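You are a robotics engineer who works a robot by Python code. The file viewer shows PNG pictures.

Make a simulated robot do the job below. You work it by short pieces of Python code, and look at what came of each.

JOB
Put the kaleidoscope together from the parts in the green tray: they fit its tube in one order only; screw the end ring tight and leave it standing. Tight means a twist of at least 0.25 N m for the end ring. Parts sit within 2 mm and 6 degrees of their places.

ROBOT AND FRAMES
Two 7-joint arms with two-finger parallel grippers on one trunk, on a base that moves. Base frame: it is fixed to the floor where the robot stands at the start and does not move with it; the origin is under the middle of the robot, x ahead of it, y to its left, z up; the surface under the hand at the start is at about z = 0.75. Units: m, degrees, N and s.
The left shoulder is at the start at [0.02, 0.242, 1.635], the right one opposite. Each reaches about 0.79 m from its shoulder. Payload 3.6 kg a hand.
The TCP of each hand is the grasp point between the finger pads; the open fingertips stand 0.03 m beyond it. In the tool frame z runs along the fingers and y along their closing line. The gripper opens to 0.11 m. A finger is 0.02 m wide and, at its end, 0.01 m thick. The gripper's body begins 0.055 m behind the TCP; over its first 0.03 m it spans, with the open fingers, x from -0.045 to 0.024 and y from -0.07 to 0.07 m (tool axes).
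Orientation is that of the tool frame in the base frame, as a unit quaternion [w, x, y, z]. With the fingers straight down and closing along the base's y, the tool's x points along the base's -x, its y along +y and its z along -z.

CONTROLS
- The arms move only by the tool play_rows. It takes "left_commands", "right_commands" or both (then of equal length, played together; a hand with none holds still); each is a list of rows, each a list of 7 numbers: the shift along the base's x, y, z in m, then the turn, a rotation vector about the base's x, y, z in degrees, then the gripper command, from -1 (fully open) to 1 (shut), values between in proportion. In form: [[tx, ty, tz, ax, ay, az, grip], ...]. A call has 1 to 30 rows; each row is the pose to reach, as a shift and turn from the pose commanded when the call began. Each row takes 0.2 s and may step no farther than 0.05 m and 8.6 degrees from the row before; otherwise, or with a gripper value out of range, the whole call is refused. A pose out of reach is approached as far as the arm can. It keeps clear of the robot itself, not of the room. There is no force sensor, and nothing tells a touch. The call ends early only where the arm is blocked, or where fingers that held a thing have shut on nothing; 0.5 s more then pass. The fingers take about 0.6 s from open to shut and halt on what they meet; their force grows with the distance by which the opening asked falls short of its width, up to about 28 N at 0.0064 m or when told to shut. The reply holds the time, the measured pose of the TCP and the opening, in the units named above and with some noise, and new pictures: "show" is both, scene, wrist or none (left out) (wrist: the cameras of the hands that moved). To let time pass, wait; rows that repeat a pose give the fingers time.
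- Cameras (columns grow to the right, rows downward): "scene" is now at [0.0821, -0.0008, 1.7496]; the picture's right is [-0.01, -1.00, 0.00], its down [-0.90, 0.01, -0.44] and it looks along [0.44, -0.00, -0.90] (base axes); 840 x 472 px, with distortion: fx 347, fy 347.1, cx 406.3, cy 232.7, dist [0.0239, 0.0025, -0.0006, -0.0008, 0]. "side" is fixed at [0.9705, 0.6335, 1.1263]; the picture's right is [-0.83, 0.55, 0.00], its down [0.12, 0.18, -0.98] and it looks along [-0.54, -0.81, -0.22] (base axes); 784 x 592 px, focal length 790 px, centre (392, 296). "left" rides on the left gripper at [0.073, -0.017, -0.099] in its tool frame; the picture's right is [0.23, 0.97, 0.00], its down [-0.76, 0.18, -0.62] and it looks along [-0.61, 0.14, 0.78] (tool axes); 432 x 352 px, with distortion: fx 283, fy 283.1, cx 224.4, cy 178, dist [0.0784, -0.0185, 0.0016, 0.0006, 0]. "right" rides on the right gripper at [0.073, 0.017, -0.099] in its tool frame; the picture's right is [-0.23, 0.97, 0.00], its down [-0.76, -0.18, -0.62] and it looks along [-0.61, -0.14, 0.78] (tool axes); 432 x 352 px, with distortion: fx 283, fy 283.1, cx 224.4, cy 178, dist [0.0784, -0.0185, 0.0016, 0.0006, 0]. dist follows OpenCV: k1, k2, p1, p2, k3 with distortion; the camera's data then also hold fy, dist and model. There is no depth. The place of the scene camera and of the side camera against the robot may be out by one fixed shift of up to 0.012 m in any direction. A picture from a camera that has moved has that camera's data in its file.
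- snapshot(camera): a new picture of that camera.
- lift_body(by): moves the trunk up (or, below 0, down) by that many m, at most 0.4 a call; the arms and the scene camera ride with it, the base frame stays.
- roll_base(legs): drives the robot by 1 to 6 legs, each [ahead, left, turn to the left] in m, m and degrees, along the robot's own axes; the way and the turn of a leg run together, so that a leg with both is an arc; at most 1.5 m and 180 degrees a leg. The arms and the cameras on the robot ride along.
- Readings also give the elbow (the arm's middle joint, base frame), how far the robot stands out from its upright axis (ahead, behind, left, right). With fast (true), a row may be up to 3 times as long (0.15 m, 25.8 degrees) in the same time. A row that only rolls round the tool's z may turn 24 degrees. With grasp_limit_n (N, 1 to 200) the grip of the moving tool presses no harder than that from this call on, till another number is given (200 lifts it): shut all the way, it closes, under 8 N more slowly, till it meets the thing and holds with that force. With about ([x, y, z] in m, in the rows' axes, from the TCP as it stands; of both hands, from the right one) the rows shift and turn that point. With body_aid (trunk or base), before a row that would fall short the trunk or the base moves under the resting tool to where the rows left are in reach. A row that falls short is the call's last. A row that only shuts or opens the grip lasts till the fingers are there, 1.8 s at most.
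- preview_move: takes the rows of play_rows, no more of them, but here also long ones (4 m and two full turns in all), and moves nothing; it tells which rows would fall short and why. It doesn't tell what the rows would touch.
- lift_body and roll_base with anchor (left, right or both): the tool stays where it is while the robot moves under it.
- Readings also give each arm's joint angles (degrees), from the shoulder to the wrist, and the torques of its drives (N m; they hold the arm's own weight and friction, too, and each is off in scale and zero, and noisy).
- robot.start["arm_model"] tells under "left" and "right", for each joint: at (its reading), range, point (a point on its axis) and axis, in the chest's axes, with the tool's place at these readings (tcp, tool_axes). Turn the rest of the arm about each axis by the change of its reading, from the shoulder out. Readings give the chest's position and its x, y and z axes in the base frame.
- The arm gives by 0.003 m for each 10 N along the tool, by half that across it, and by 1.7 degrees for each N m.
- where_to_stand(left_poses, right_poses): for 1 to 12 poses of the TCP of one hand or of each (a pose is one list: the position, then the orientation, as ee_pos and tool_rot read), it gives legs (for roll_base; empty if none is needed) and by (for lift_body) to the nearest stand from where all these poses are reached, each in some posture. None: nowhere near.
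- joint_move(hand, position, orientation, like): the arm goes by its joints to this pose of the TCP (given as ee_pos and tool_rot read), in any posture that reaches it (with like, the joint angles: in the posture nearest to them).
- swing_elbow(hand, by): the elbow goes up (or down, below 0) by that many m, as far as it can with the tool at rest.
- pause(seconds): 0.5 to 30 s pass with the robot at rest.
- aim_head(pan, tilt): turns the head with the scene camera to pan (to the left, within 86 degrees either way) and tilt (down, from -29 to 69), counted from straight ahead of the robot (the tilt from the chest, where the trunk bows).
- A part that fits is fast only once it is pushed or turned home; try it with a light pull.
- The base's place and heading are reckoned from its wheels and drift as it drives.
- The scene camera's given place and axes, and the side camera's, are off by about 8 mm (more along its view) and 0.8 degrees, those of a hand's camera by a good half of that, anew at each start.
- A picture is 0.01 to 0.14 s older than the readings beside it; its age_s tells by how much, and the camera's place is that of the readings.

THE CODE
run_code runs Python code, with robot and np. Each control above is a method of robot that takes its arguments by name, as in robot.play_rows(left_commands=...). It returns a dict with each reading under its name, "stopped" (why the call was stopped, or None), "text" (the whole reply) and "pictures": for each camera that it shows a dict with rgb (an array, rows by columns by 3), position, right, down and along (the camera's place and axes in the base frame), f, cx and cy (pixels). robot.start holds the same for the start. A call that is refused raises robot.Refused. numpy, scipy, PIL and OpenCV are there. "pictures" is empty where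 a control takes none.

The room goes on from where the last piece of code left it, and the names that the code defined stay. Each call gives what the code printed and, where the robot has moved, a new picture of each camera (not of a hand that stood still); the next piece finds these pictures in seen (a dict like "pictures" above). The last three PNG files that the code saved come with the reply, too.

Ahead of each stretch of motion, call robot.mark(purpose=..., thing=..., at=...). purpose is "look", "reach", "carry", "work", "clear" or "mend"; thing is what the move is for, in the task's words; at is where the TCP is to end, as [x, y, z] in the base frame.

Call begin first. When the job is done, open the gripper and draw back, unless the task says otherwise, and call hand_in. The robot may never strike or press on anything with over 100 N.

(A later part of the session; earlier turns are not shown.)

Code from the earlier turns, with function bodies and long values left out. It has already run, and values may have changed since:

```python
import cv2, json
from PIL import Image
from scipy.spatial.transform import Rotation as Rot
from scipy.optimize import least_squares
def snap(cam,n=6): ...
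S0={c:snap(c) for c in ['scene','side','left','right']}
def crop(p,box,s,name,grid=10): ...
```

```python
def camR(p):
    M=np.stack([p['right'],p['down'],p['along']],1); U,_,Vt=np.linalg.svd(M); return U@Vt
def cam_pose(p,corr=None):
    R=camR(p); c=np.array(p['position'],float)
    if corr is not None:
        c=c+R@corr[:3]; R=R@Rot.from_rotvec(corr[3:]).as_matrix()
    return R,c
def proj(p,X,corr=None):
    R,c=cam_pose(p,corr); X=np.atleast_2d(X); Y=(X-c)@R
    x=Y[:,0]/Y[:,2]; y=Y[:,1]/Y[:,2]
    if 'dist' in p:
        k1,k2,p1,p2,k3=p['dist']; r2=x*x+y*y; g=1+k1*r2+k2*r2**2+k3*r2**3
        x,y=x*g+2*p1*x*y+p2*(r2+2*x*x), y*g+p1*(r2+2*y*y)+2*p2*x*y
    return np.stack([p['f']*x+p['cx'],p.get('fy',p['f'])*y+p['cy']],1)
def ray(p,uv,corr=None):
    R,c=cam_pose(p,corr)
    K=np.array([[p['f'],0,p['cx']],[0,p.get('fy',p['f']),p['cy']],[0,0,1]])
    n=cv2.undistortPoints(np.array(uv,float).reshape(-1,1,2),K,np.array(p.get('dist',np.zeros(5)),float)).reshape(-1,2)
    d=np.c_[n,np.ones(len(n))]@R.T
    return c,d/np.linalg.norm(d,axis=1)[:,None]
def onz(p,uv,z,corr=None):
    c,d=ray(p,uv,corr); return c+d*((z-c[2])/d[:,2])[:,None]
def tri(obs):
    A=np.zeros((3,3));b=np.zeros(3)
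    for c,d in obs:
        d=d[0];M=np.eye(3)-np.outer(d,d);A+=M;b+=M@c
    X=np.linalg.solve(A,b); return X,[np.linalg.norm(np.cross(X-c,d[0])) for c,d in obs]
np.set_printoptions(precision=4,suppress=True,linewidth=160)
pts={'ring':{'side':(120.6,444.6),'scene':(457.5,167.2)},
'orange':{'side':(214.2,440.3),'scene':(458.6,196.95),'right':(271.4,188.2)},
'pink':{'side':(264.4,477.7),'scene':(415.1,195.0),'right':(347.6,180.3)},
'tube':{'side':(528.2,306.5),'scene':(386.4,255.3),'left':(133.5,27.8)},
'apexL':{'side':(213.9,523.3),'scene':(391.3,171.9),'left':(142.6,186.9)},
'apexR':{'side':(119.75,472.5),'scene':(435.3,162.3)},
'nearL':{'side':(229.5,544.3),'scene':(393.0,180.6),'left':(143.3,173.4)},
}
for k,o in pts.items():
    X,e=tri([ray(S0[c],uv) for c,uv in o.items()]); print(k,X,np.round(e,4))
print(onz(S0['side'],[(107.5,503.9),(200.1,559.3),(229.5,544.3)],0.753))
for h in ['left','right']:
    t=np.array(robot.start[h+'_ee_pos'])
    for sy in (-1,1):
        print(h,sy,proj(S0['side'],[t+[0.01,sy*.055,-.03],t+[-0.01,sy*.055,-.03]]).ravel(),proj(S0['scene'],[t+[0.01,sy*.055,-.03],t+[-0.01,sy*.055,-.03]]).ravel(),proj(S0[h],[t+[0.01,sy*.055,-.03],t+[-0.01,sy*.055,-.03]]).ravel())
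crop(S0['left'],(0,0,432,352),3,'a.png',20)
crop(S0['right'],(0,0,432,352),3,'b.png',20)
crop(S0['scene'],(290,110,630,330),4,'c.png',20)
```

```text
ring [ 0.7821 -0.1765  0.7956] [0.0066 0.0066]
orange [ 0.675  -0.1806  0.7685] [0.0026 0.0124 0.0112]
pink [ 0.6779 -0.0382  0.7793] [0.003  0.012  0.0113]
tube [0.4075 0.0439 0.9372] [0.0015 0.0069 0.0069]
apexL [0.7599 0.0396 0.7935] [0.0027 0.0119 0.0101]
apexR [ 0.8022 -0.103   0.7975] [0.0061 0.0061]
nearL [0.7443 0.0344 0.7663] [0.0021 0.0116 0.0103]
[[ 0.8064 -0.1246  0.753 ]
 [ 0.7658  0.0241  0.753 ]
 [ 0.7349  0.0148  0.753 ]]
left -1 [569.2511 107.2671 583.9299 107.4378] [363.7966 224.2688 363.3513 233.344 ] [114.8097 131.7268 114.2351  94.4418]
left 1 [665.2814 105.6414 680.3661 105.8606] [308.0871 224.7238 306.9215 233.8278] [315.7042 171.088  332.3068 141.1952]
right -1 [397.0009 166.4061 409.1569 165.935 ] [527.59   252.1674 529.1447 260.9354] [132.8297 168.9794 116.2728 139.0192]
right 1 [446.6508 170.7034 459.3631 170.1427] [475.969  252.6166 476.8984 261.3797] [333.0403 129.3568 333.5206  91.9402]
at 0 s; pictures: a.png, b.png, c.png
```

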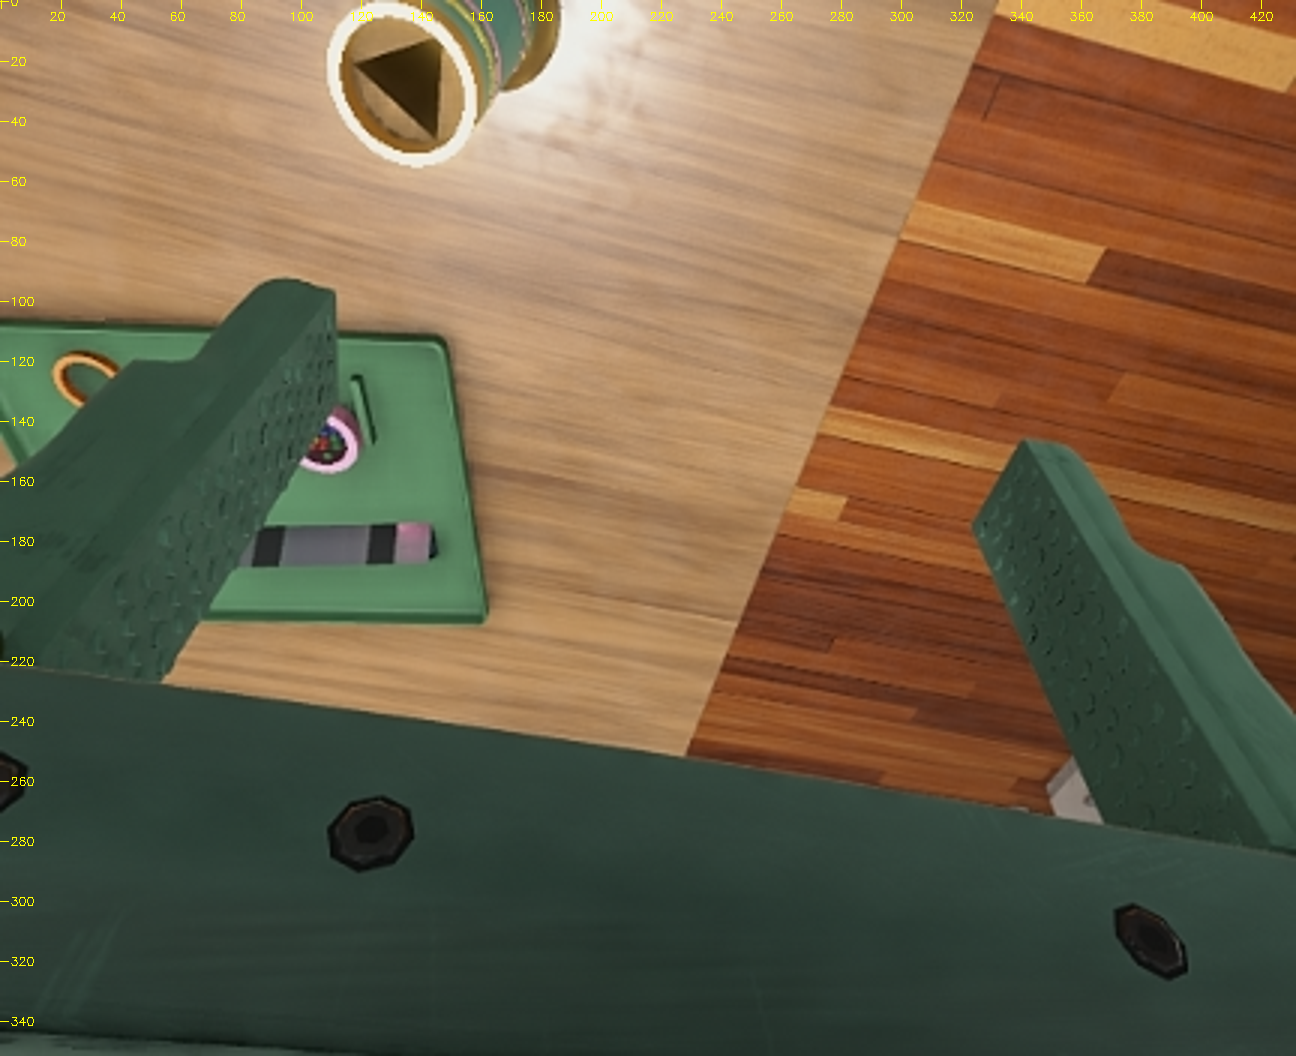

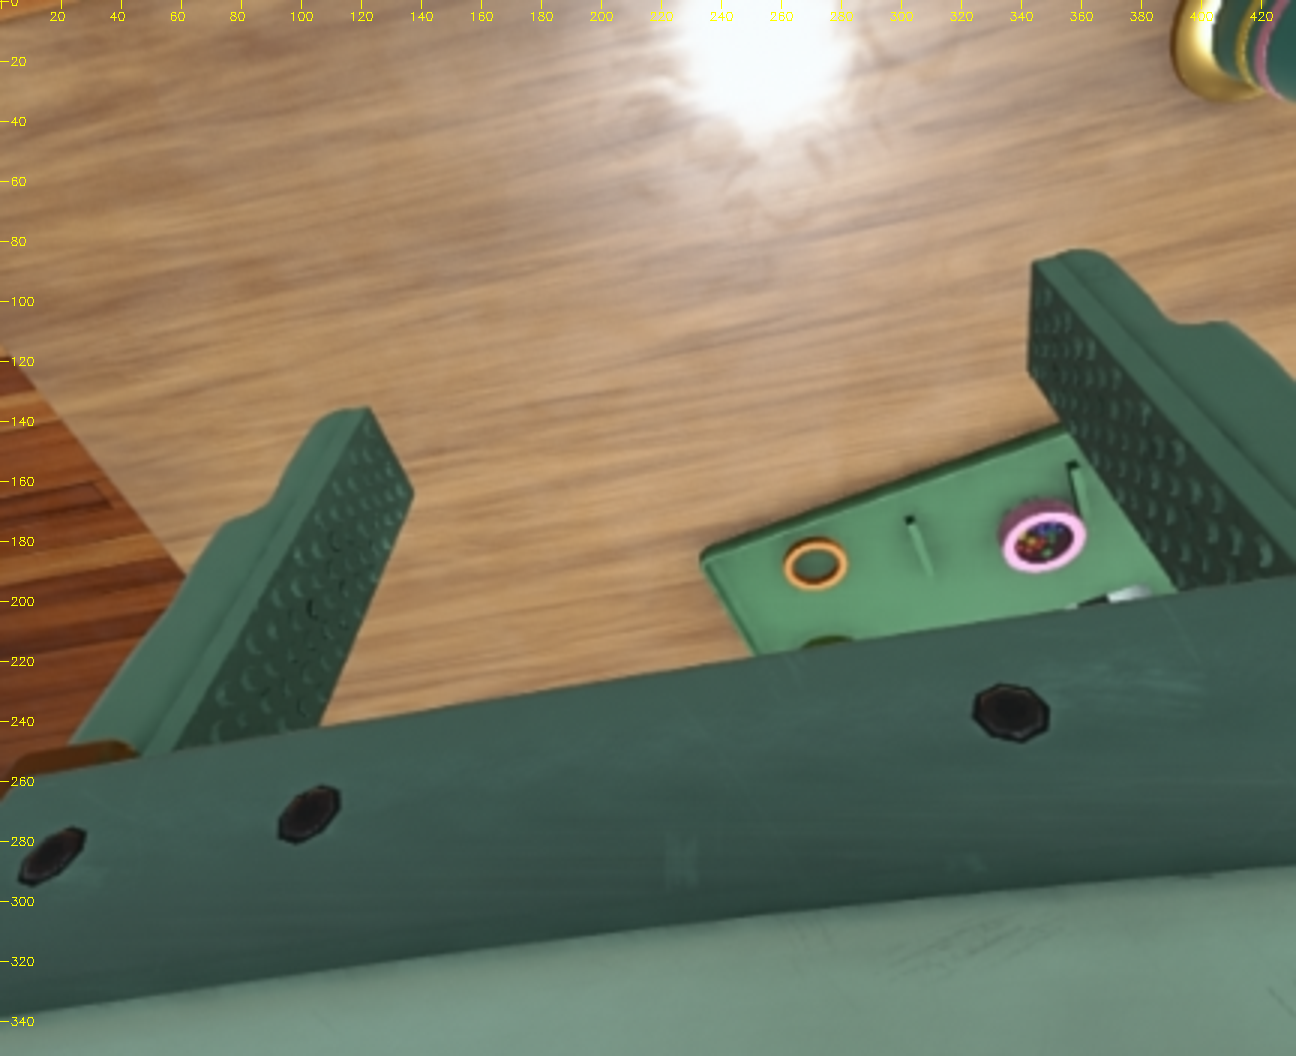

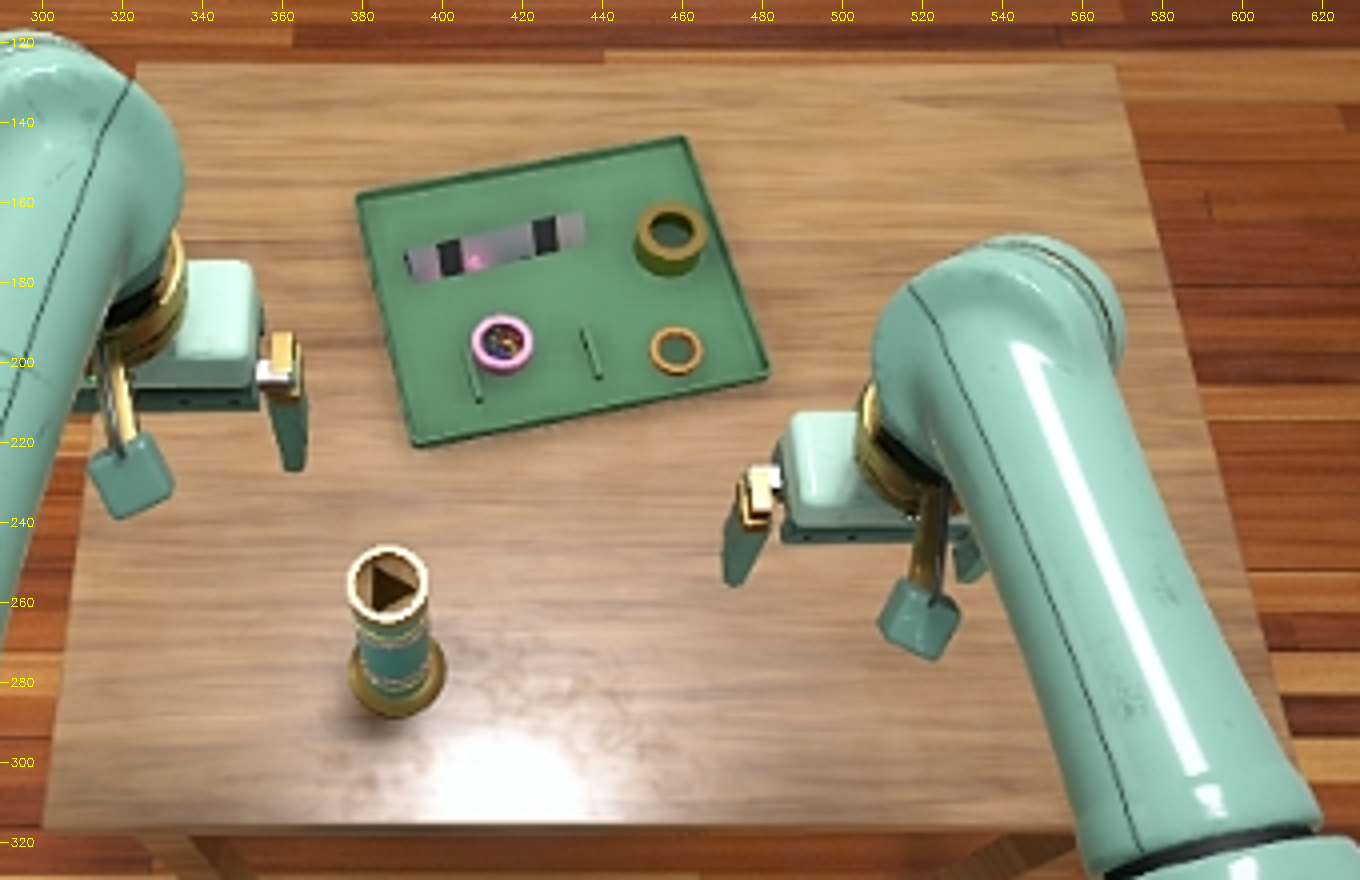

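```python
def quat(R):
    q=Rot.from_matrix(R).as_quat(); return [float(q[3]),float(q[0]),float(q[1]),float(q[2])]
def q2R(q): return Rot.from_quat([q[1],q[2],q[3],q[0]]).as_matrix()
def Rzx(z,x):
    z=np.array(z,float);z/=np.linalg.norm(z);x=np.array(x,float);x-=z*(x@z);x/=np.linalg.norm(x);return np.stack([x,np.cross(z,x),z],1)
def RZ(a): return Rot.from_euler('z',a,degrees=True).as_matrix()
DOWN=Rzx([0,0,-1],[-1,0,0])
def pose(p,R): return [float(v) for v in p]+quat(R)
tests={'prism cam+y':pose([.755,0,.785],RZ(-75)@DOWN),'prism cam-y':pose([.755,0,.785],RZ(105)@DOWN),
'ring':pose([.775,-.19,.79],DOWN),'orange':pose([.67,-.19,.785],DOWN),
'ins hi camup':pose([.40,.02,1.08],Rzx([0,1,0],[0,0,1])),'ins lo camup':pose([.40,.02,.94],Rzx([0,1,0],[0,0,1])),
'ins lo camdn':pose([.40,.02,.94],Rzx([0,1,0],[0,0,-1])),
'top':pose([.40,.045,.96],DOWN)}
def short(r): return {k:v for k,v in r.items() if k not in('pictures',)}
for k,v in tests.items(): print(k,robot.where_to_stand(right_poses=[v])['text'])
L=[pose([.40,.045,.87],Rzx([.5,-.866,0],[0,0,1]))]
print(robot.where_to_stand(left_poses=L)['text'])
print(robot.where_to_stand(left_poses=L,right_poses=[tests[k] for k in ['prism cam+y','ring','orange','ins hi camup','ins lo camup','top']])['text'])
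print(onz(S0['scene'],[(300,316),(613,315),(567.7,125.5),(323,125)],.75))
print(onz(S0['side'],[(330,327),(784,538)],.75))
```

```text
prism cam+y legs: [[0.075, 0.0, 0.0], [0.0, 0.0, 30.0]]
by: -0.6
prism cam-y legs: [[0.075, 0.0, 0.0], [0.0, 0.0, 30.0]]
by: -0.6
ring legs: [[0.075, 0.0, 0.0], [0.0, 0.0, 30.0]]
by: -0.6
orange legs: [[0.075, 0.0, 0.0]]
by: -0.6
ins hi camup legs: []
by: -0.3
ins lo camup legs: []
by: -0.4
ins lo camdn legs: []
by: -0.4
top legs: [[0.075, 0.075, 0.0]]
by: -0.2
legs: []
by: -0.4
legs: None
by: None
[[ 0.3068  0.3008  0.75  ]
 [ 0.3019 -0.5923  0.75  ]
 [ 1.0081 -0.6136  0.75  ]
 [ 1.0211  0.3026  0.75  ]]
[[ 0.2803 -0.6128  0.75  ]
 [ 0.3034  0.2821  0.75  ]]
at 0 s; pictures: scene, side
```

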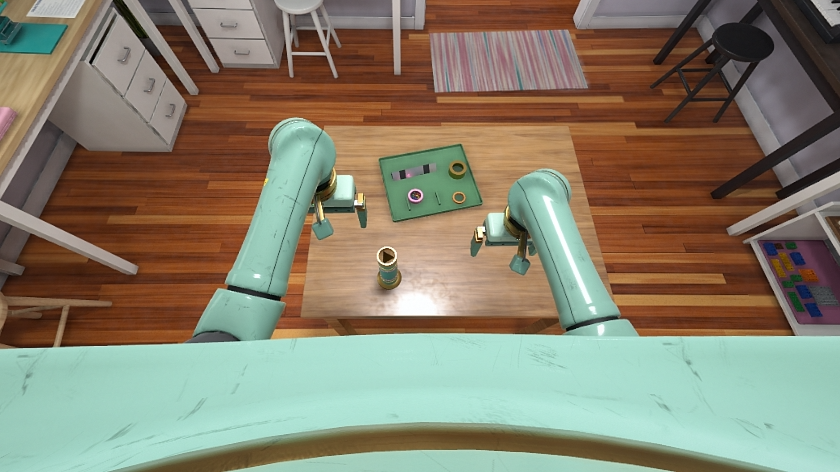

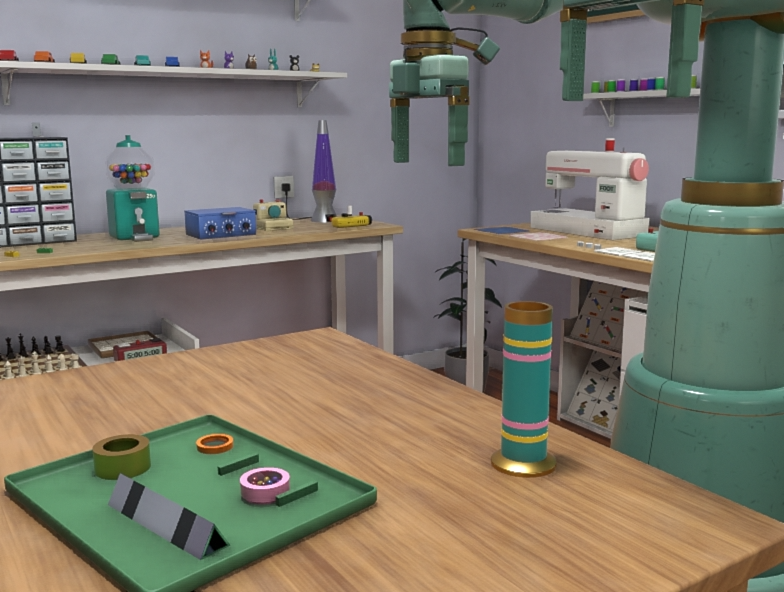

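```python
crop(S0['side'],(590,170,784,560),3,'a.png',20)
for uv in [(700,100),(682,190),(660,215),(650,290),(643,355),(628,370),(622,395),(615,430),(610,450)]:
    c,d=ray(S0['side'],uv); d=d[0]; t=-(c[:2]@d[:2])/(d[:2]@d[:2]); X=c+t*d; print(uv,np.linalg.norm(X[:2]).round(3),X)
AM=robot.start['arm_model']
def fk(h,q,full=False):
    m=AM[h]; R=np.eye(3); t=np.zeros(3); pts=[];axs=[]
    for i in range(7):
        a=np.array(m['axis'][i]);a=a/np.linalg.norm(a); p=np.array(m['point'][i])
        pts.append(R@p+t); axs.append(R@a)
        Ri=cv2.Rodrigues(a*np.radians(q[i]-m['at'][i]))[0]
        t=t+R@(p-Ri@p); R=R@Ri
    P=R@np.array(m['tcp'])+t; T=R@np.array(m['tool_axes']).T
    return (P,T,np.array(pts),np.array(axs)) if full else (P,T)
for h in ['left','right']:
    for e in (2,20,60,100,144):
        P,T,pp,ax=fk(h,[0,0,0,e,0,0,0],True); print(h,e,np.linalg.norm(pp[5]-pp[1]).round(3),pp[3],pp[5],P)
print(fk('right',[0,0,0,90,0,0,0])[1])
print(robot.preview_move(right_commands=[[0.3,0,-0.2,0,0,0,-1]])['text'])
```

```text
(700, 100) 0.051 [ 0.0298 -0.0416  1.1515]
(682, 190) 0.065 [ 0.0383 -0.0521  1.032 ]
(660, 215) 0.091 [ 0.0554 -0.0719  0.9969]
(650, 290) 0.097 [ 0.0595 -0.0763  0.8902]
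(643, 355) 0.1 [ 0.0616 -0.0786  0.794 ]
(628, 370) 0.119 [ 0.075  -0.0925  0.7699]
(622, 395) 0.125 [ 0.0793 -0.0968  0.7311]
(615, 430) 0.132 [ 0.0841 -0.1015  0.6759]
(610, 450) 0.137 [ 0.088  -0.1051  0.6436]
left 2 0.601 [ 0.0488  0.2417 -0.3118] [ 0.0298  0.2417 -0.6006] [ 0.0365  0.2417 -0.7905]
left 20 0.601 [ 0.0488  0.2417 -0.3118] [ 0.12    0.2417 -0.5923] [ 0.1851  0.2417 -0.7708]
left 60 0.549 [ 0.0488  0.2417 -0.3118] [ 0.2837  0.2417 -0.4809] [ 0.4483  0.2417 -0.5758]
left 100 0.431 [ 0.0488  0.2417 -0.3118] [ 0.3375  0.2417 -0.2903] [ 0.5246  0.2417 -0.2573]
left 144 0.242 [ 0.0488  0.2417 -0.3118] [ 0.2415  0.2417 -0.0958] [0.3532 0.2417 0.0579]
right 2 0.601 [ 0.0488 -0.2417 -0.3117] [ 0.0298 -0.2417 -0.6005] [ 0.0365 -0.2418 -0.7904]
right 20 0.601 [ 0.0488 -0.2417 -0.3117] [ 0.12   -0.2417 -0.5923] [ 0.1851 -0.2418 -0.7708]
right 60 0.549 [ 0.0488 -0.2417 -0.3117] [ 0.2837 -0.2417 -0.4809] [ 0.4483 -0.2418 -0.5758]
right 100 0.431 [ 0.0488 -0.2417 -0.3117] [ 0.3375 -0.2417 -0.2904] [ 0.5246 -0.2417 -0.2573]
right 144 0.242 [ 0.0488 -0.2417 -0.3117] [ 0.2416 -0.2417 -0.0959] [ 0.3532 -0.2417  0.0579]
[[ 0.0003  0.0001  1.    ]
 [-0.      1.     -0.0001]
 [-1.     -0.      0.0003]]
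right hand would fall short: row 1 (row 1: the arm is stretched; short by 0.241 m and 0.0 degrees; the last pose is in reach with the trunk moved by -0.55 m; with body_aid the robot looks for a place from which the rows are in reach)
at 0 s; pictures: scene, side, a.png
```

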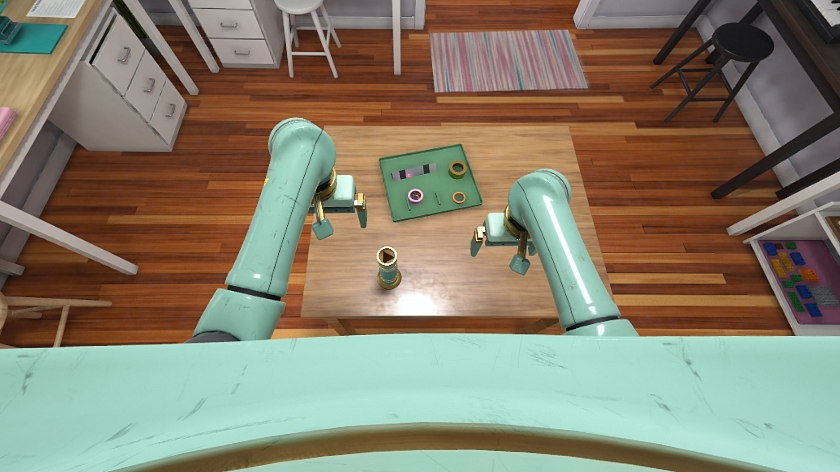

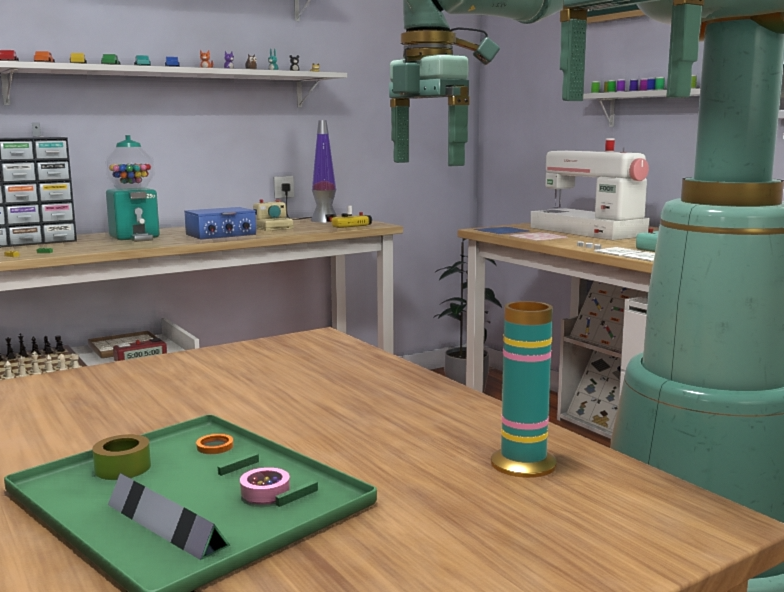

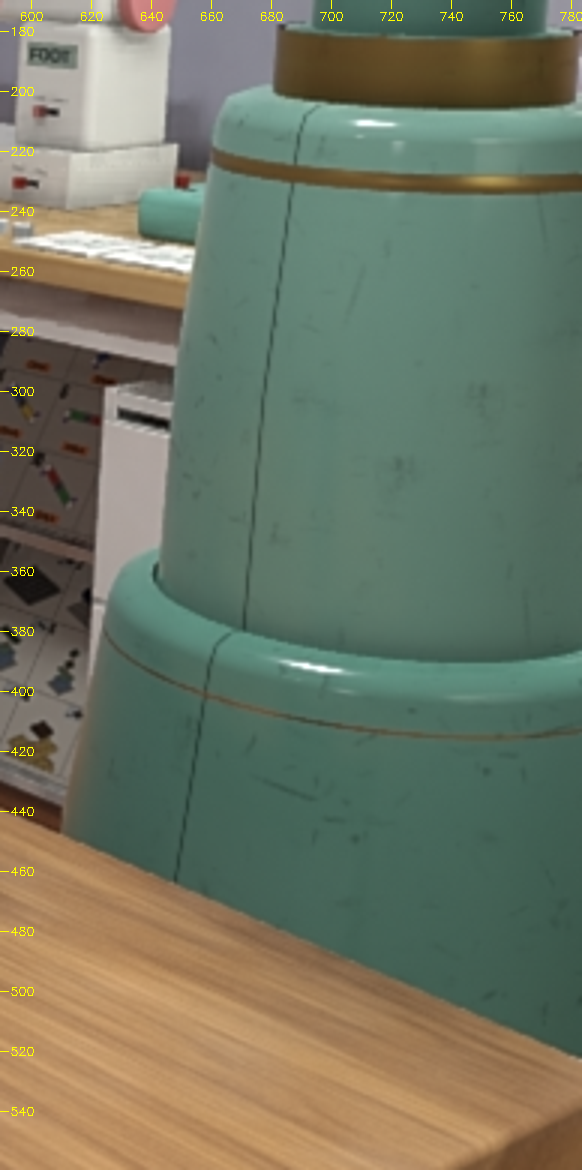

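```python
def rod(a,t): return cv2.Rodrigues(np.asarray(a,float)*t)[0]
Z0={}
for h in ['left','right']:
    P,T,pp,ax=fk(h,[0]*7,True); ee=np.linspace(11,144,134)
    Z0[h]=dict(P=P,T=T,pp=pp,ax=ax,ee=ee,dd=np.array([np.linalg.norm(fk(h,[0,0,0,e,0,0,0],True)[2][5]-pp[1]) for e in ee]),rng=np.array(AM[h]['range']))
    print(h,ax.round(3).tolist())
def sp1(a,u,v):
    u=u-a*(a@u);v=v-a*(a@v);return np.arctan2(a@np.cross(u,v),u@v)
def three(a1,a2,a3,R):
    v=R@a3;c=a1@a2;al=(c*(a2@a3)-a1@v)/(c*c-1);be=(c*(a1@v)-a2@a3)/(c*c-1);n=np.cross(a1,a2)
    g=(1-al*al-be*be-2*al*be*c)/(n@n);out=[]
    if g<0: return out
    for s in (1,-1):
        z=al*a1+be*a2+s*np.sqrt(g)*n;t2=sp1(a2,a3,z);t1=sp1(a1,z,v)
        R3=(rod(a1,t1)@rod(a2,t2)).T@R;t3=sp1(a3,a2,R3@a2);out.append([t1,t2,t3])
    return out
def ik_all(h,p,R,stand,n=24):
    bx,by,th,cz=stand;C=RZ(th);o=np.array([bx,by,cz]);p=C.T@(np.array(p)-o);R=C.T@R;z=Z0[h]
    S=z['pp'][1];W=p-0.19*R[:,2];d=np.linalg.norm(W-S)
    if d>z['dd'][0] or d<z['dd'][-1]: return []
    e=np.interp(-d,-z['dd'],z['ee']);R4=rod(z['ax'][3],np.radians(e));W0=z['pp'][3]+R4@(z['pp'][5]-z['pp'][3])
    u0=(W0-S)/np.linalg.norm(W0-S);u=(W-S)/d;k=np.cross(u0,u);Ra=rod(k/np.linalg.norm(k),np.arccos(u0@u));out=[]
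    for sw in np.linspace(0,2*np.pi,n,endpoint=False):
        Rs=rod(u,sw)@Ra;E=S+Rs@(z['pp'][3]-S);Ew=C@E+o
        if Ew[2]<0.85 or np.linalg.norm(E[:2])<0.19: continue
        q1=[q for q in np.degrees(three(*z['ax'][:3],Rs)) if (q>z['rng'][:3,0]).all() and (q<z['rng'][:3,1]).all()]
        if not q1: continue
        for w in three(*z['ax'][4:],(Rs@R4).T@R@z['T'].T):
            for a in q1:
                q=np.r_[a,e,np.degrees(w)];m=min((q-z['rng'][:,0]).min(),(z['rng'][:,1]-q).min())
                if m>0: out.append((m,q,Ew))
    return out
def best(h,p,R,stand):
    o=ik_all(h,p,R,stand); return max(o,key=lambda t:t[0]) if o else (-1,None,None)
TS={k:(np.array(v[:3]),q2R(v[3:])) for k,v in tests.items()}
for st in [(0.12,-0.05,40,1.25),(0.12,-0.05,40,1.45),(0.12,-0.1,50,1.25),(0.12,-0.1,60,1.33),(0.12,0,25,1.18),(0.12,0,25,1.4)]:
    print(st)
    for k in ['prism cam+y','ring','orange','ins hi camup','ins lo camup','top']:
        m,q,E=best('right',*TS[k],st); print('  ',k,round(m),None if q is None else q.round(0),E)
    for az in (-60,-45,-30):
        m,q,E=best('left',[.4,.045,.885],Rzx([np.cos(np.radians(az)),np.sin(np.radians(az)),0],[0,0,1]),st); print('   L',az,round(m),None if q is None else q.round(0),E)
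```

```text
left [[0.0, -1.0, 0.0], [1.0, 0.0, 0.0], [-0.0, 0.0, 1.0], [0.0, -1.0, -0.0], [-0.0, -0.0, 1.0], [0.0, -0.866, 0.5], [-0.0, -0.0, 1.0]]
right [[0.0, -1.0, 0.0], [-1.0, 0.0, -0.0], [0.0, -0.0, -1.0], [-0.0, -1.0, 0.0], [0.0, -0.0, -1.0], [0.0, -0.866, -0.5], [0.0, -0.0, -1.0]]
(0.12, -0.05, 40, 1.25)
   prism cam+y 38 [  63.   32.  -96.   40. -109.   70.  -75.] [ 0.5704 -0.1691  1.1202]
   ring 55 [ 49.  58. -79.  57. 104. -69.  57.] [ 0.5639 -0.3181  1.131 ]
   orange 55 [ 24.  67. -57.  89.  87. -71.  80.] [ 0.5255 -0.3892  1.1273]
   ins hi camup -1 None None
   ins lo camup 20 [-38.   1.   5. 124. 114. -63. 103.] [ 0.1682 -0.3373  0.9854]
   top 14 [ 109.   21. -131.  130. -115.   62.  -51.] [ 0.5711 -0.1067  1.3274]
   L -60 42 [  29.   19.  -75.   81.  -49.   46. -127.] [0.0496 0.301  0.986 ]
   L -45 41 [  13.   18.  -62.   90.  -60.   33. -118.] [-0.0035  0.2576  0.9572]
   L -30 46 [  30.   23.  -94.   96. -102.  -25.  -33.] [0.0327 0.3168 0.9918]
(0.12, -0.05, 40, 1.45)
   prism cam+y -1 None None
   ring -1 None None
   orange -1 None None
   ins hi camup 33 [  16.   57.  -87.  111. -104.  -49.  -21.] [ 0.4892 -0.3759  1.2628]
   ins lo camup 50 [  13.   37.  -89.   70. -114.  -67.    4.] [ 0.4406 -0.3106  1.1897]
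   top 40 [   7.   18.  -47.  104.   57. -117.  128.] [ 0.3836 -0.244   1.1519]
   L -60 -1 None None
   L -45 -1 None None
   L -30 -1 None None
(0.12, -0.1, 50, 1.25)
   prism cam+y 47 [  63.   42.  -98.   49. -107.   67.  -65.] [ 0.6032 -0.1907  1.1311]
   ring 65 [ 23.  63. -44.  67.  94. -76.  67.] [ 0.576  -0.3528  1.1129]
   orange 49 [ 43.  77. -89.  95.  87. -55.  89.] [ 0.5891 -0.3796  1.1782]
   ins hi camup -1 None None
   ins lo camup 19 [-40.   1.   3. 125. 111. -49.  96.] [ 0.2075 -0.3798  0.9921]
   top 15 [  98.   31. -121.  129. -123.   77.  -54.] [ 0.6044 -0.1165  1.2762]
   L -60 35 [  42.   12.  -88.   68.  -37.   58. -137.] [0.0518 0.2534 1.0184]
   L -45 40 [  29.   17.  -75.   80.  -44.   40. -128.] [-0.0019  0.2281  0.9843]
   L -30 41 [  45.   19. -106.   89. -111.  -31.   -8.] [0.0256 0.2779 1.029 ]
(0.12, -0.1, 60, 1.33)
   prism cam+y 38 [ 27.  22.  17.  40.  37. -87. 131.] [ 0.524  -0.1334  1.0873]
   ring 53 [ -1.  38.  19.  55.  62. -86.  49.] [ 0.5227 -0.2814  1.0884]
   orange 60 [ 16.  75. -77.  84.  81. -36.  86.] [ 0.6117 -0.3192  1.2274]
   ins hi camup 4 [-51.  -0.   9. 140. 109. -41.  99.] [ 0.2294 -0.4015  1.1131]
   ins lo camup 35 [  6.  57. -86. 109. -85. -70. -26.] [ 0.5622 -0.3078  1.1362]
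   top 15 [  88.   38. -129.  129. -139.   71.  -41.] [ 0.6192 -0.066   1.303 ]
   L -60 -1 None None
   L -45 19 [  33.   -3.  -87.   42.  -36.   64. -153.] [0.0435 0.1607 1.0697]
   L -30 24 [  42.    1. -117.   57. -125.  -49.   20.] [0.0395 0.1993 1.0896]
(0.12, 0, 25, 1.18)
   prism cam+y 30 [  74.   17. -107.   32.  123.  -78.  136.] [ 0.5324 -0.1461  1.0883]
   ring 46 [ 65.  44. -82.  48. 107. -84.  53.] [ 0.5242 -0.2951  1.0792]
   orange 57 [ 48.  60. -69.  87.  96. -87.  76.] [ 0.4758 -0.3836  1.0676]
   ins hi camup -1 None None
   ins lo camup 11 [-28.   1.   6. 133. 112. -82. 130.] [ 0.1336 -0.2725  0.892 ]
   top 13 [ 129.   10. -133.  131.  118.  -49.  136.] [ 0.485  -0.135   1.3601]
   L -60 36 [  4.  20. -47. 108. 109. -42. 111.] [0.0385 0.3226 0.8817]
   L -45 30 [-10.  12. -38. 114.  87. -36. 116.] [-0.0138  0.2537  0.8719]
   L -30 28 [-16.  11. -43. 116.  57. -16. 128.] [-0.0379  0.2347  0.8757]
(0.12, 0, 25, 1.4)
   prism cam+y -1 None None
   ring -1 None None
   orange -1 None None
   ins hi camup 26 [  49.   58. -116.  118. -103.  -47.  -15.] [ 0.4656 -0.3818  1.266 ]
   ins lo camup 38 [  32.   42. -109.   83. -113.  -62.    4.] [ 0.4308 -0.3275  1.1809]
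   top 34 [  21.   22.  -62.  110.   73. -124.  134.] [ 0.3893 -0.2433  1.1268]
   L -60 28 [  34.    5. -119.   42. -122.  -68.   28.] [0.1854 0.2964 1.1339]
   L -45 32 [  27.    9. -105.   51. -119.  -58.    9.] [0.1462 0.3041 1.1173]
   L -30 32 [  16.    9.  -92.   55. -114.  -54.   -7.] [0.1055 0.2837 1.1   ]
at 0 s; pictures: none, as the robot has not moved
```

```python
for i in range(3):
    p=robot.snapshot(camera='right')['pictures']['right']; print(p['position'],p['along'],p['right'])
crop(S0['scene'],(345,185,375,235),18,'a.png',5)
crop(S0['scene'],(462,215,542,280),14,'b.png',5)
crop(S0['side'],(0,400,392,592),3.5,'c.png',20)
```

```text
[ 0.2848 -0.1898  1.1938] [ 0.6062 -0.1426 -0.7825] [ 0.2285  0.9736 -0.0005]
[ 0.2848 -0.1898  1.1938] [ 0.6062 -0.1426 -0.7825] [ 0.2285  0.9736 -0.0005]
[ 0.2848 -0.1898  1.1938] [ 0.6062 -0.1426 -0.7825] [ 0.2285  0.9736 -0.0005]
at 0 s; pictures: a.png, b.png, c.png
```

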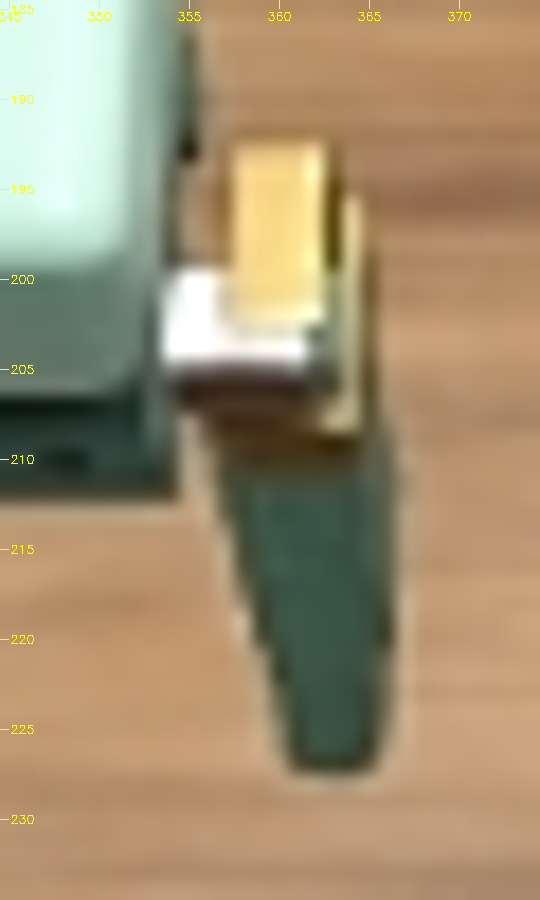

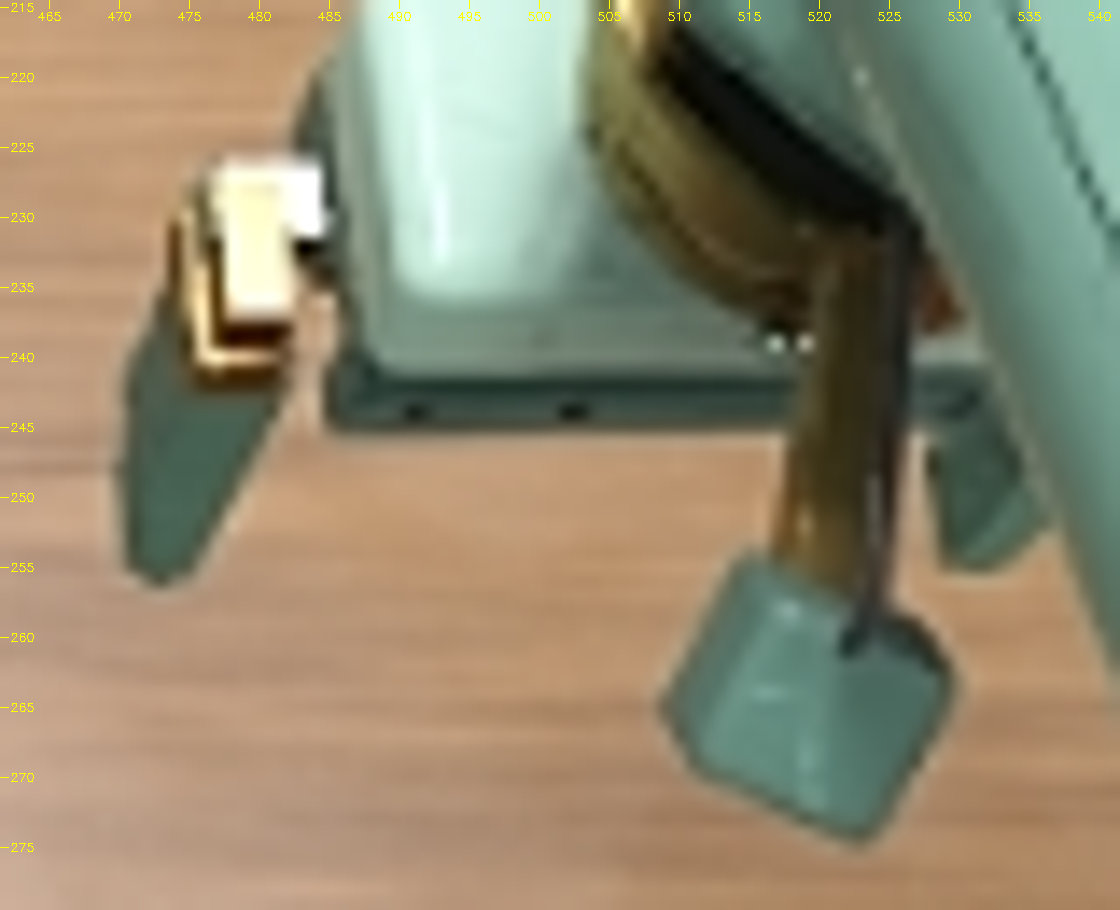

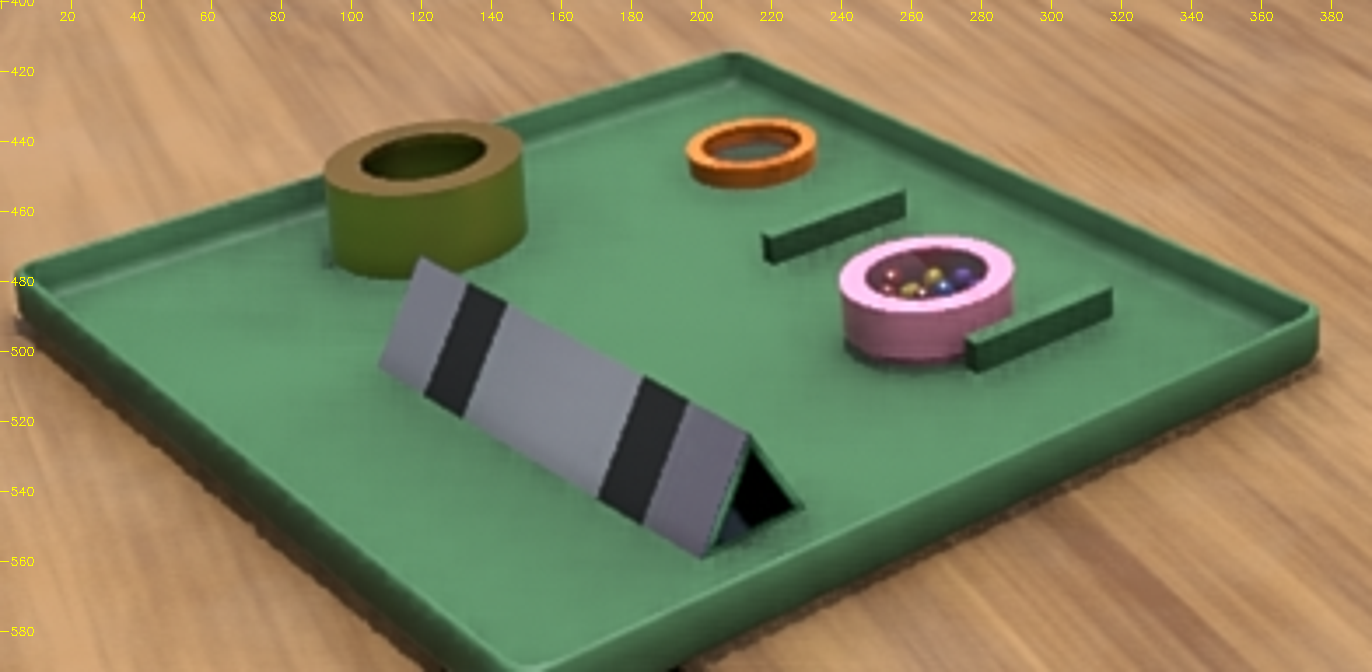

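```python
from scipy.ndimage import map_coordinates
MNT={}
for h,s in (('left',-1),('right',1)):
    a=np.radians(13.2)*s; t=np.radians(38.54)
    al=np.array([-np.sin(t)*np.cos(a),-np.sin(t)*np.sin(a),np.cos(t)]); ri=np.array([-np.sin(a),np.cos(a),0])
    MNT[h]=(np.stack([ri,np.cross(al,ri),al],1),np.array([.0730,.0171*s,-.099]))
def toolpose(p,h):
    R=camR(p)@MNT[h][0].T; return np.array(p['position'])-R@MNT[h][1],R
for h in ('left','right'): print(toolpose(S0[h],h))
PAR={};PRI={};OBS={}
def par(n,v,s): PAR[n]=np.array(v,float); PRI[n]=(np.array(v,float),np.ones(len(v))*s)
for c in ('scene','side'): par('c_'+c,[0]*6,np.array([.010,.010,.014,.014,.014,.014]))
for c in ('left','right'): par('c_'+c,[0]*6,np.array([.003,.003,.005,.008,.008,.008]))
par('drift',[0,0,0],1e-6)
def tag(S,ep):
    for c,p in S.items(): p['cam']=c;p['ep']=ep;p['_R']=camR(p)
tag(S0,0)
def cpose(p,Q=None):
    Q=Q or PAR;k=Q['c_'+p['cam']];R=p['_R'];c=p['position']+R@k[:3];R=R@cv2.Rodrigues(k[3:].copy())[0]
    if p['ep']==0 or p['cam']=='side':
        d=Q['drift'];D=rod([0,0,1],d[2]);c=D@c+[d[0],d[1],0];R=D@R
    return R,c
def pj(p,X,Q=None):
    R,c=cpose(p,Q);Y=(np.atleast_2d(X)-c)@R;x=Y[:,0]/Y[:,2];y=Y[:,1]/Y[:,2]
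    if 'dist' in p:
        k1,k2,p1,p2,k3=p['dist']; r2=x*x+y*y; g=1+k1*r2+k2*r2**2
        x,y=x*g+2*p1*x*y+p2*(r2+2*x*x), y*g+p1*(r2+2*y*y)+2*p2*x*y
    return np.stack([p['f']*x+p['cx'],p.get('fy',p['f'])*y+p['cy']],1)
def ry(p,uv):
    R,c=cpose(p);K=np.array([[p['f'],0,p['cx']],[0,p.get('fy',p['f']),p['cy']],[0,0,1]])
    n=cv2.undistortPoints(np.array(uv,float).reshape(-1,1,2),K,np.array(p.get('dist',np.zeros(5)),float)).reshape(-1,2)
    d=np.c_[n,np.ones(len(n))]@R.T; return c,d/np.linalg.norm(d,axis=1)[:,None]
def oz(p,uv,z): c,d=ry(p,uv); return c+d*((z-c[2])/d[:,2])[:,None]
def addpt(key,p,fn,uv,sig=0.7,nrm=None): OBS[key]=(p,fn,np.atleast_2d(np.array(uv,float)),nrm,sig)
def res1(o,Q):
    p,fn,uv,n,s=o;e=pj(p,fn(Q),Q)-uv
    return e.ravel() if n is None else (e*n).sum(1)
def solve(names=None,keys=None,show=True,thr=0.8):
    names=names or list(PAR);keys=keys or list(OBS);ix=np.cumsum([0]+[len(PAR[n]) for n in names])
    def un(x):
        Q=dict(PAR);Q.update({n:x[ix[i]:ix[i+1]] for i,n in enumerate(names)});return Q
    def f(x):
        Q=un(x);return np.concatenate([res1(OBS[k],Q)/OBS[k][4] for k in keys]+[(Q[n]-PRI[n][0])/PRI[n][1] for n in names])
    r=least_squares(f,np.concatenate([PAR[n] for n in names]),x_scale=1e-3,loss='soft_l1',f_scale=1.5,max_nfev=25)
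    PAR.update({k:v.copy() for k,v in un(r.x).items()});sd=np.sqrt(np.diag(np.linalg.inv(r.jac.T@r.jac)))
    if show:
        for i,n in enumerate(names):
            if show is True or n in show: print(n,PAR[n],'+-',(sd[ix[i]:ix[i+1]]*1000).round(1))
        print({k:round(float(np.sqrt((res1(OBS[k],PAR)**2).mean())),2) for k in keys if np.sqrt((res1(OBS[k],PAR)**2).mean())>thr})
par('fing',[0,.01,.03],np.array([.0005,.0005,.0005]))
def fing(tp,op,lst):
    return lambda Q:np.array([tp[0]+tp[1]@[sx*Q['fing'][1],sy*(op/2+Q['fing'][0]),Q['fing'][2]] for sx,sy in lst])
tL,tR=toolpose(S0['left'],'left'),toolpose(S0['right'],'right')
F4=[(1,-1),(-1,-1),(1,1),(-1,1)]
addpt('fL',S0['left'],fing(tL,.11,F4),[(110.8,96.5),(112.2,133.5),(340.8,145.8),(323.5,174.8)],1.0)
addpt('fR',S0['right'],fing(tR,.11,F4),[(122.5,135.2),(137.8,163.8),(343.5,86.8),(342.2,123.2)],1.0)
addpt('fLs',S0['side'],fing(tL,.11,[(1,-1),(-1,1)]),[(582.3,100.2),(666.5,96.2)],1.0)
addpt('fRs',S0['side'],fing(tR,.11,[(1,-1),(-1,1)]),[(408.3,161.7),(447.7,165.3)],1.0)
addpt('fLc',S0['scene'],fing(tL,.11,[(1,-1)]),[(360.5,227.5)],1.0)
addpt('fRc',S0['scene'],fing(tR,.11,[(1,-1),(1,1)]),[(528.9,255.4),(475,256.3)],1.0)
par('zf',[.753],.02)
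par('prism',[.77,-.055,np.radians(105),.15,.032],np.array([.05,.05,.2,.03,.01]))
def prismpts(Q,lst):
    x,y,a,L,s=Q['prism'];u=np.array([np.cos(a),np.sin(a),0]);w=np.array([u[1],-u[0],0]);c=np.array([x,y,Q['zf'][0]])
    V={'f':w*s/2,'n':-w*s/2,'a':np.array([0,0,s*.866025])}
    return np.array([c+V[k]+u*t*L/2 for k,t in lst])
def prf(lst): return lambda Q:prismpts(Q,lst)
addpt('prs',S0['side'],prf([('a',-1),('a',1),('f',-1),('f',1),('n',1)]),[(119.75,472.5),(213.9,523.3),(107.5,503.9),(200.1,559.3),(229.5,544.3)],.5)
addpt('prc',S0['scene'],prf([('a',-1),('a',1),('n',1),('n',-1)]),[(435.3,162.3),(391.3,171.9),(393,180.6),(436,170.8)],.8)
addpt('prl',S0['left'],prf([('a',1),('n',1)]),[(142.6,186.9),(143.3,173.4)],.8)
par('ring',[.775,-.19,.78,.03,.019],.05);par('orange',[.67,-.19,.76,.02,.015],.05);par('pink',[.675,-.045,.77,.0245,.017],.05);par('tube',[.4,.045,.925,.025,.02],.05)
for k in ('ring','orange','pink','tube'):
    for c,uv in pts[k].items(): addpt('ctr'+k+c,S0[c],(lambda Q,k=k:Q[k][:3]),uv,.7)
par('zt',[.75],.01)
par('tc',[.3,-.6],.1)
par('r1',[.64,-.02,.76],.1);par('r2',[.66,-.1,.76],.1)
addpt('r1s',S0['side'],lambda Q:Q['r1'],(316,481),1);addpt('r1c',S0['scene'],lambda Q:Q['r1'],(409.2,208.7),1);addpt('r1r',S0['right'],lambda Q:Q['r1'],(357.5,155.7),1);addpt('r1l',S0['left'],lambda Q:Q['r1'],(117.8,126.6),1)
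addpt('r2s',S0['side'],lambda Q:Q['r2'],(257,453),1);addpt('r2c',S0['scene'],lambda Q:Q['r2'],(439.2,203),1);addpt('r2r',S0['right'],lambda Q:Q['r2'],(303.2,174.2),1)
solve()
```

```text
(array([0.3895, 0.1351, 1.1669]), array([[-1.    ,  0.0003, -0.0001],
       [ 0.0003,  1.    ,  0.0007],
       [ 0.0001,  0.0007, -1.    ]]))
(array([ 0.3577, -0.2069,  1.0948]), array([[-1.    ,  0.0001, -0.0006],
       [ 0.0001,  1.    , -0.0003],
       [ 0.0006, -0.0003, -1.    ]]))
c_scene [-0.0018  0.0017  0.0141 -0.0136  0.0096 -0.0018] +- [4.7 4.2 4.6 5.3 5.8 5.3]
c_side [ 0.0001  0.0092  0.0015  0.0033 -0.0011  0.0045] +- [5.4 4.6 5.1 4.2 5.3 4.2]
c_left [-0.0012 -0.0031  0.0061 -0.0026 -0.0031 -0.0019] +- [0.8 0.9 1.4 5.1 4.5 3.5]
c_right [-0.0034  0.003   0.0001 -0.0029  0.002  -0.0004] +- [1.  0.9 1.5 4.9 5.3 3.9]
drift [ 0. -0. -0.] +- [0. 0. 0.]
fing [0.0007 0.0096 0.0299] +- [0.5 0.2 0.5]
zf [0.7551] +- [3.2]
prism [ 0.7761 -0.0411  1.8324  0.1523  0.0312] +- [3.  2.5 6.7 1.3 0.4]
ring [ 0.7755 -0.1875  0.7812  0.03    0.019 ] +- [ 2.7  3.4  3.2 50.  50. ]
orange [ 0.672  -0.186   0.7621  0.02    0.015 ] +- [ 2.3  2.3  2.8 50.  50. ]
pink [ 0.6746 -0.0436  0.7726  0.0245  0.017 ] +- [ 2.6  2.3  2.9 50.  50. ]
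tube [0.4046 0.0392 0.9271 0.025  0.02  ] +- [ 1.3  1.1  1.6 50.  50. ]
zt [0.75] +- [10.]
tc [ 0.3 -0.6] +- [100. 100.]
r1 [ 0.6274 -0.0246  0.7639] +- [2.5 2.2 2.9]
r2 [ 0.648  -0.1218  0.764 ] +- [2.5 2.4 2.9]
{}
at 0 s; pictures: none, as the robot has not moved
```

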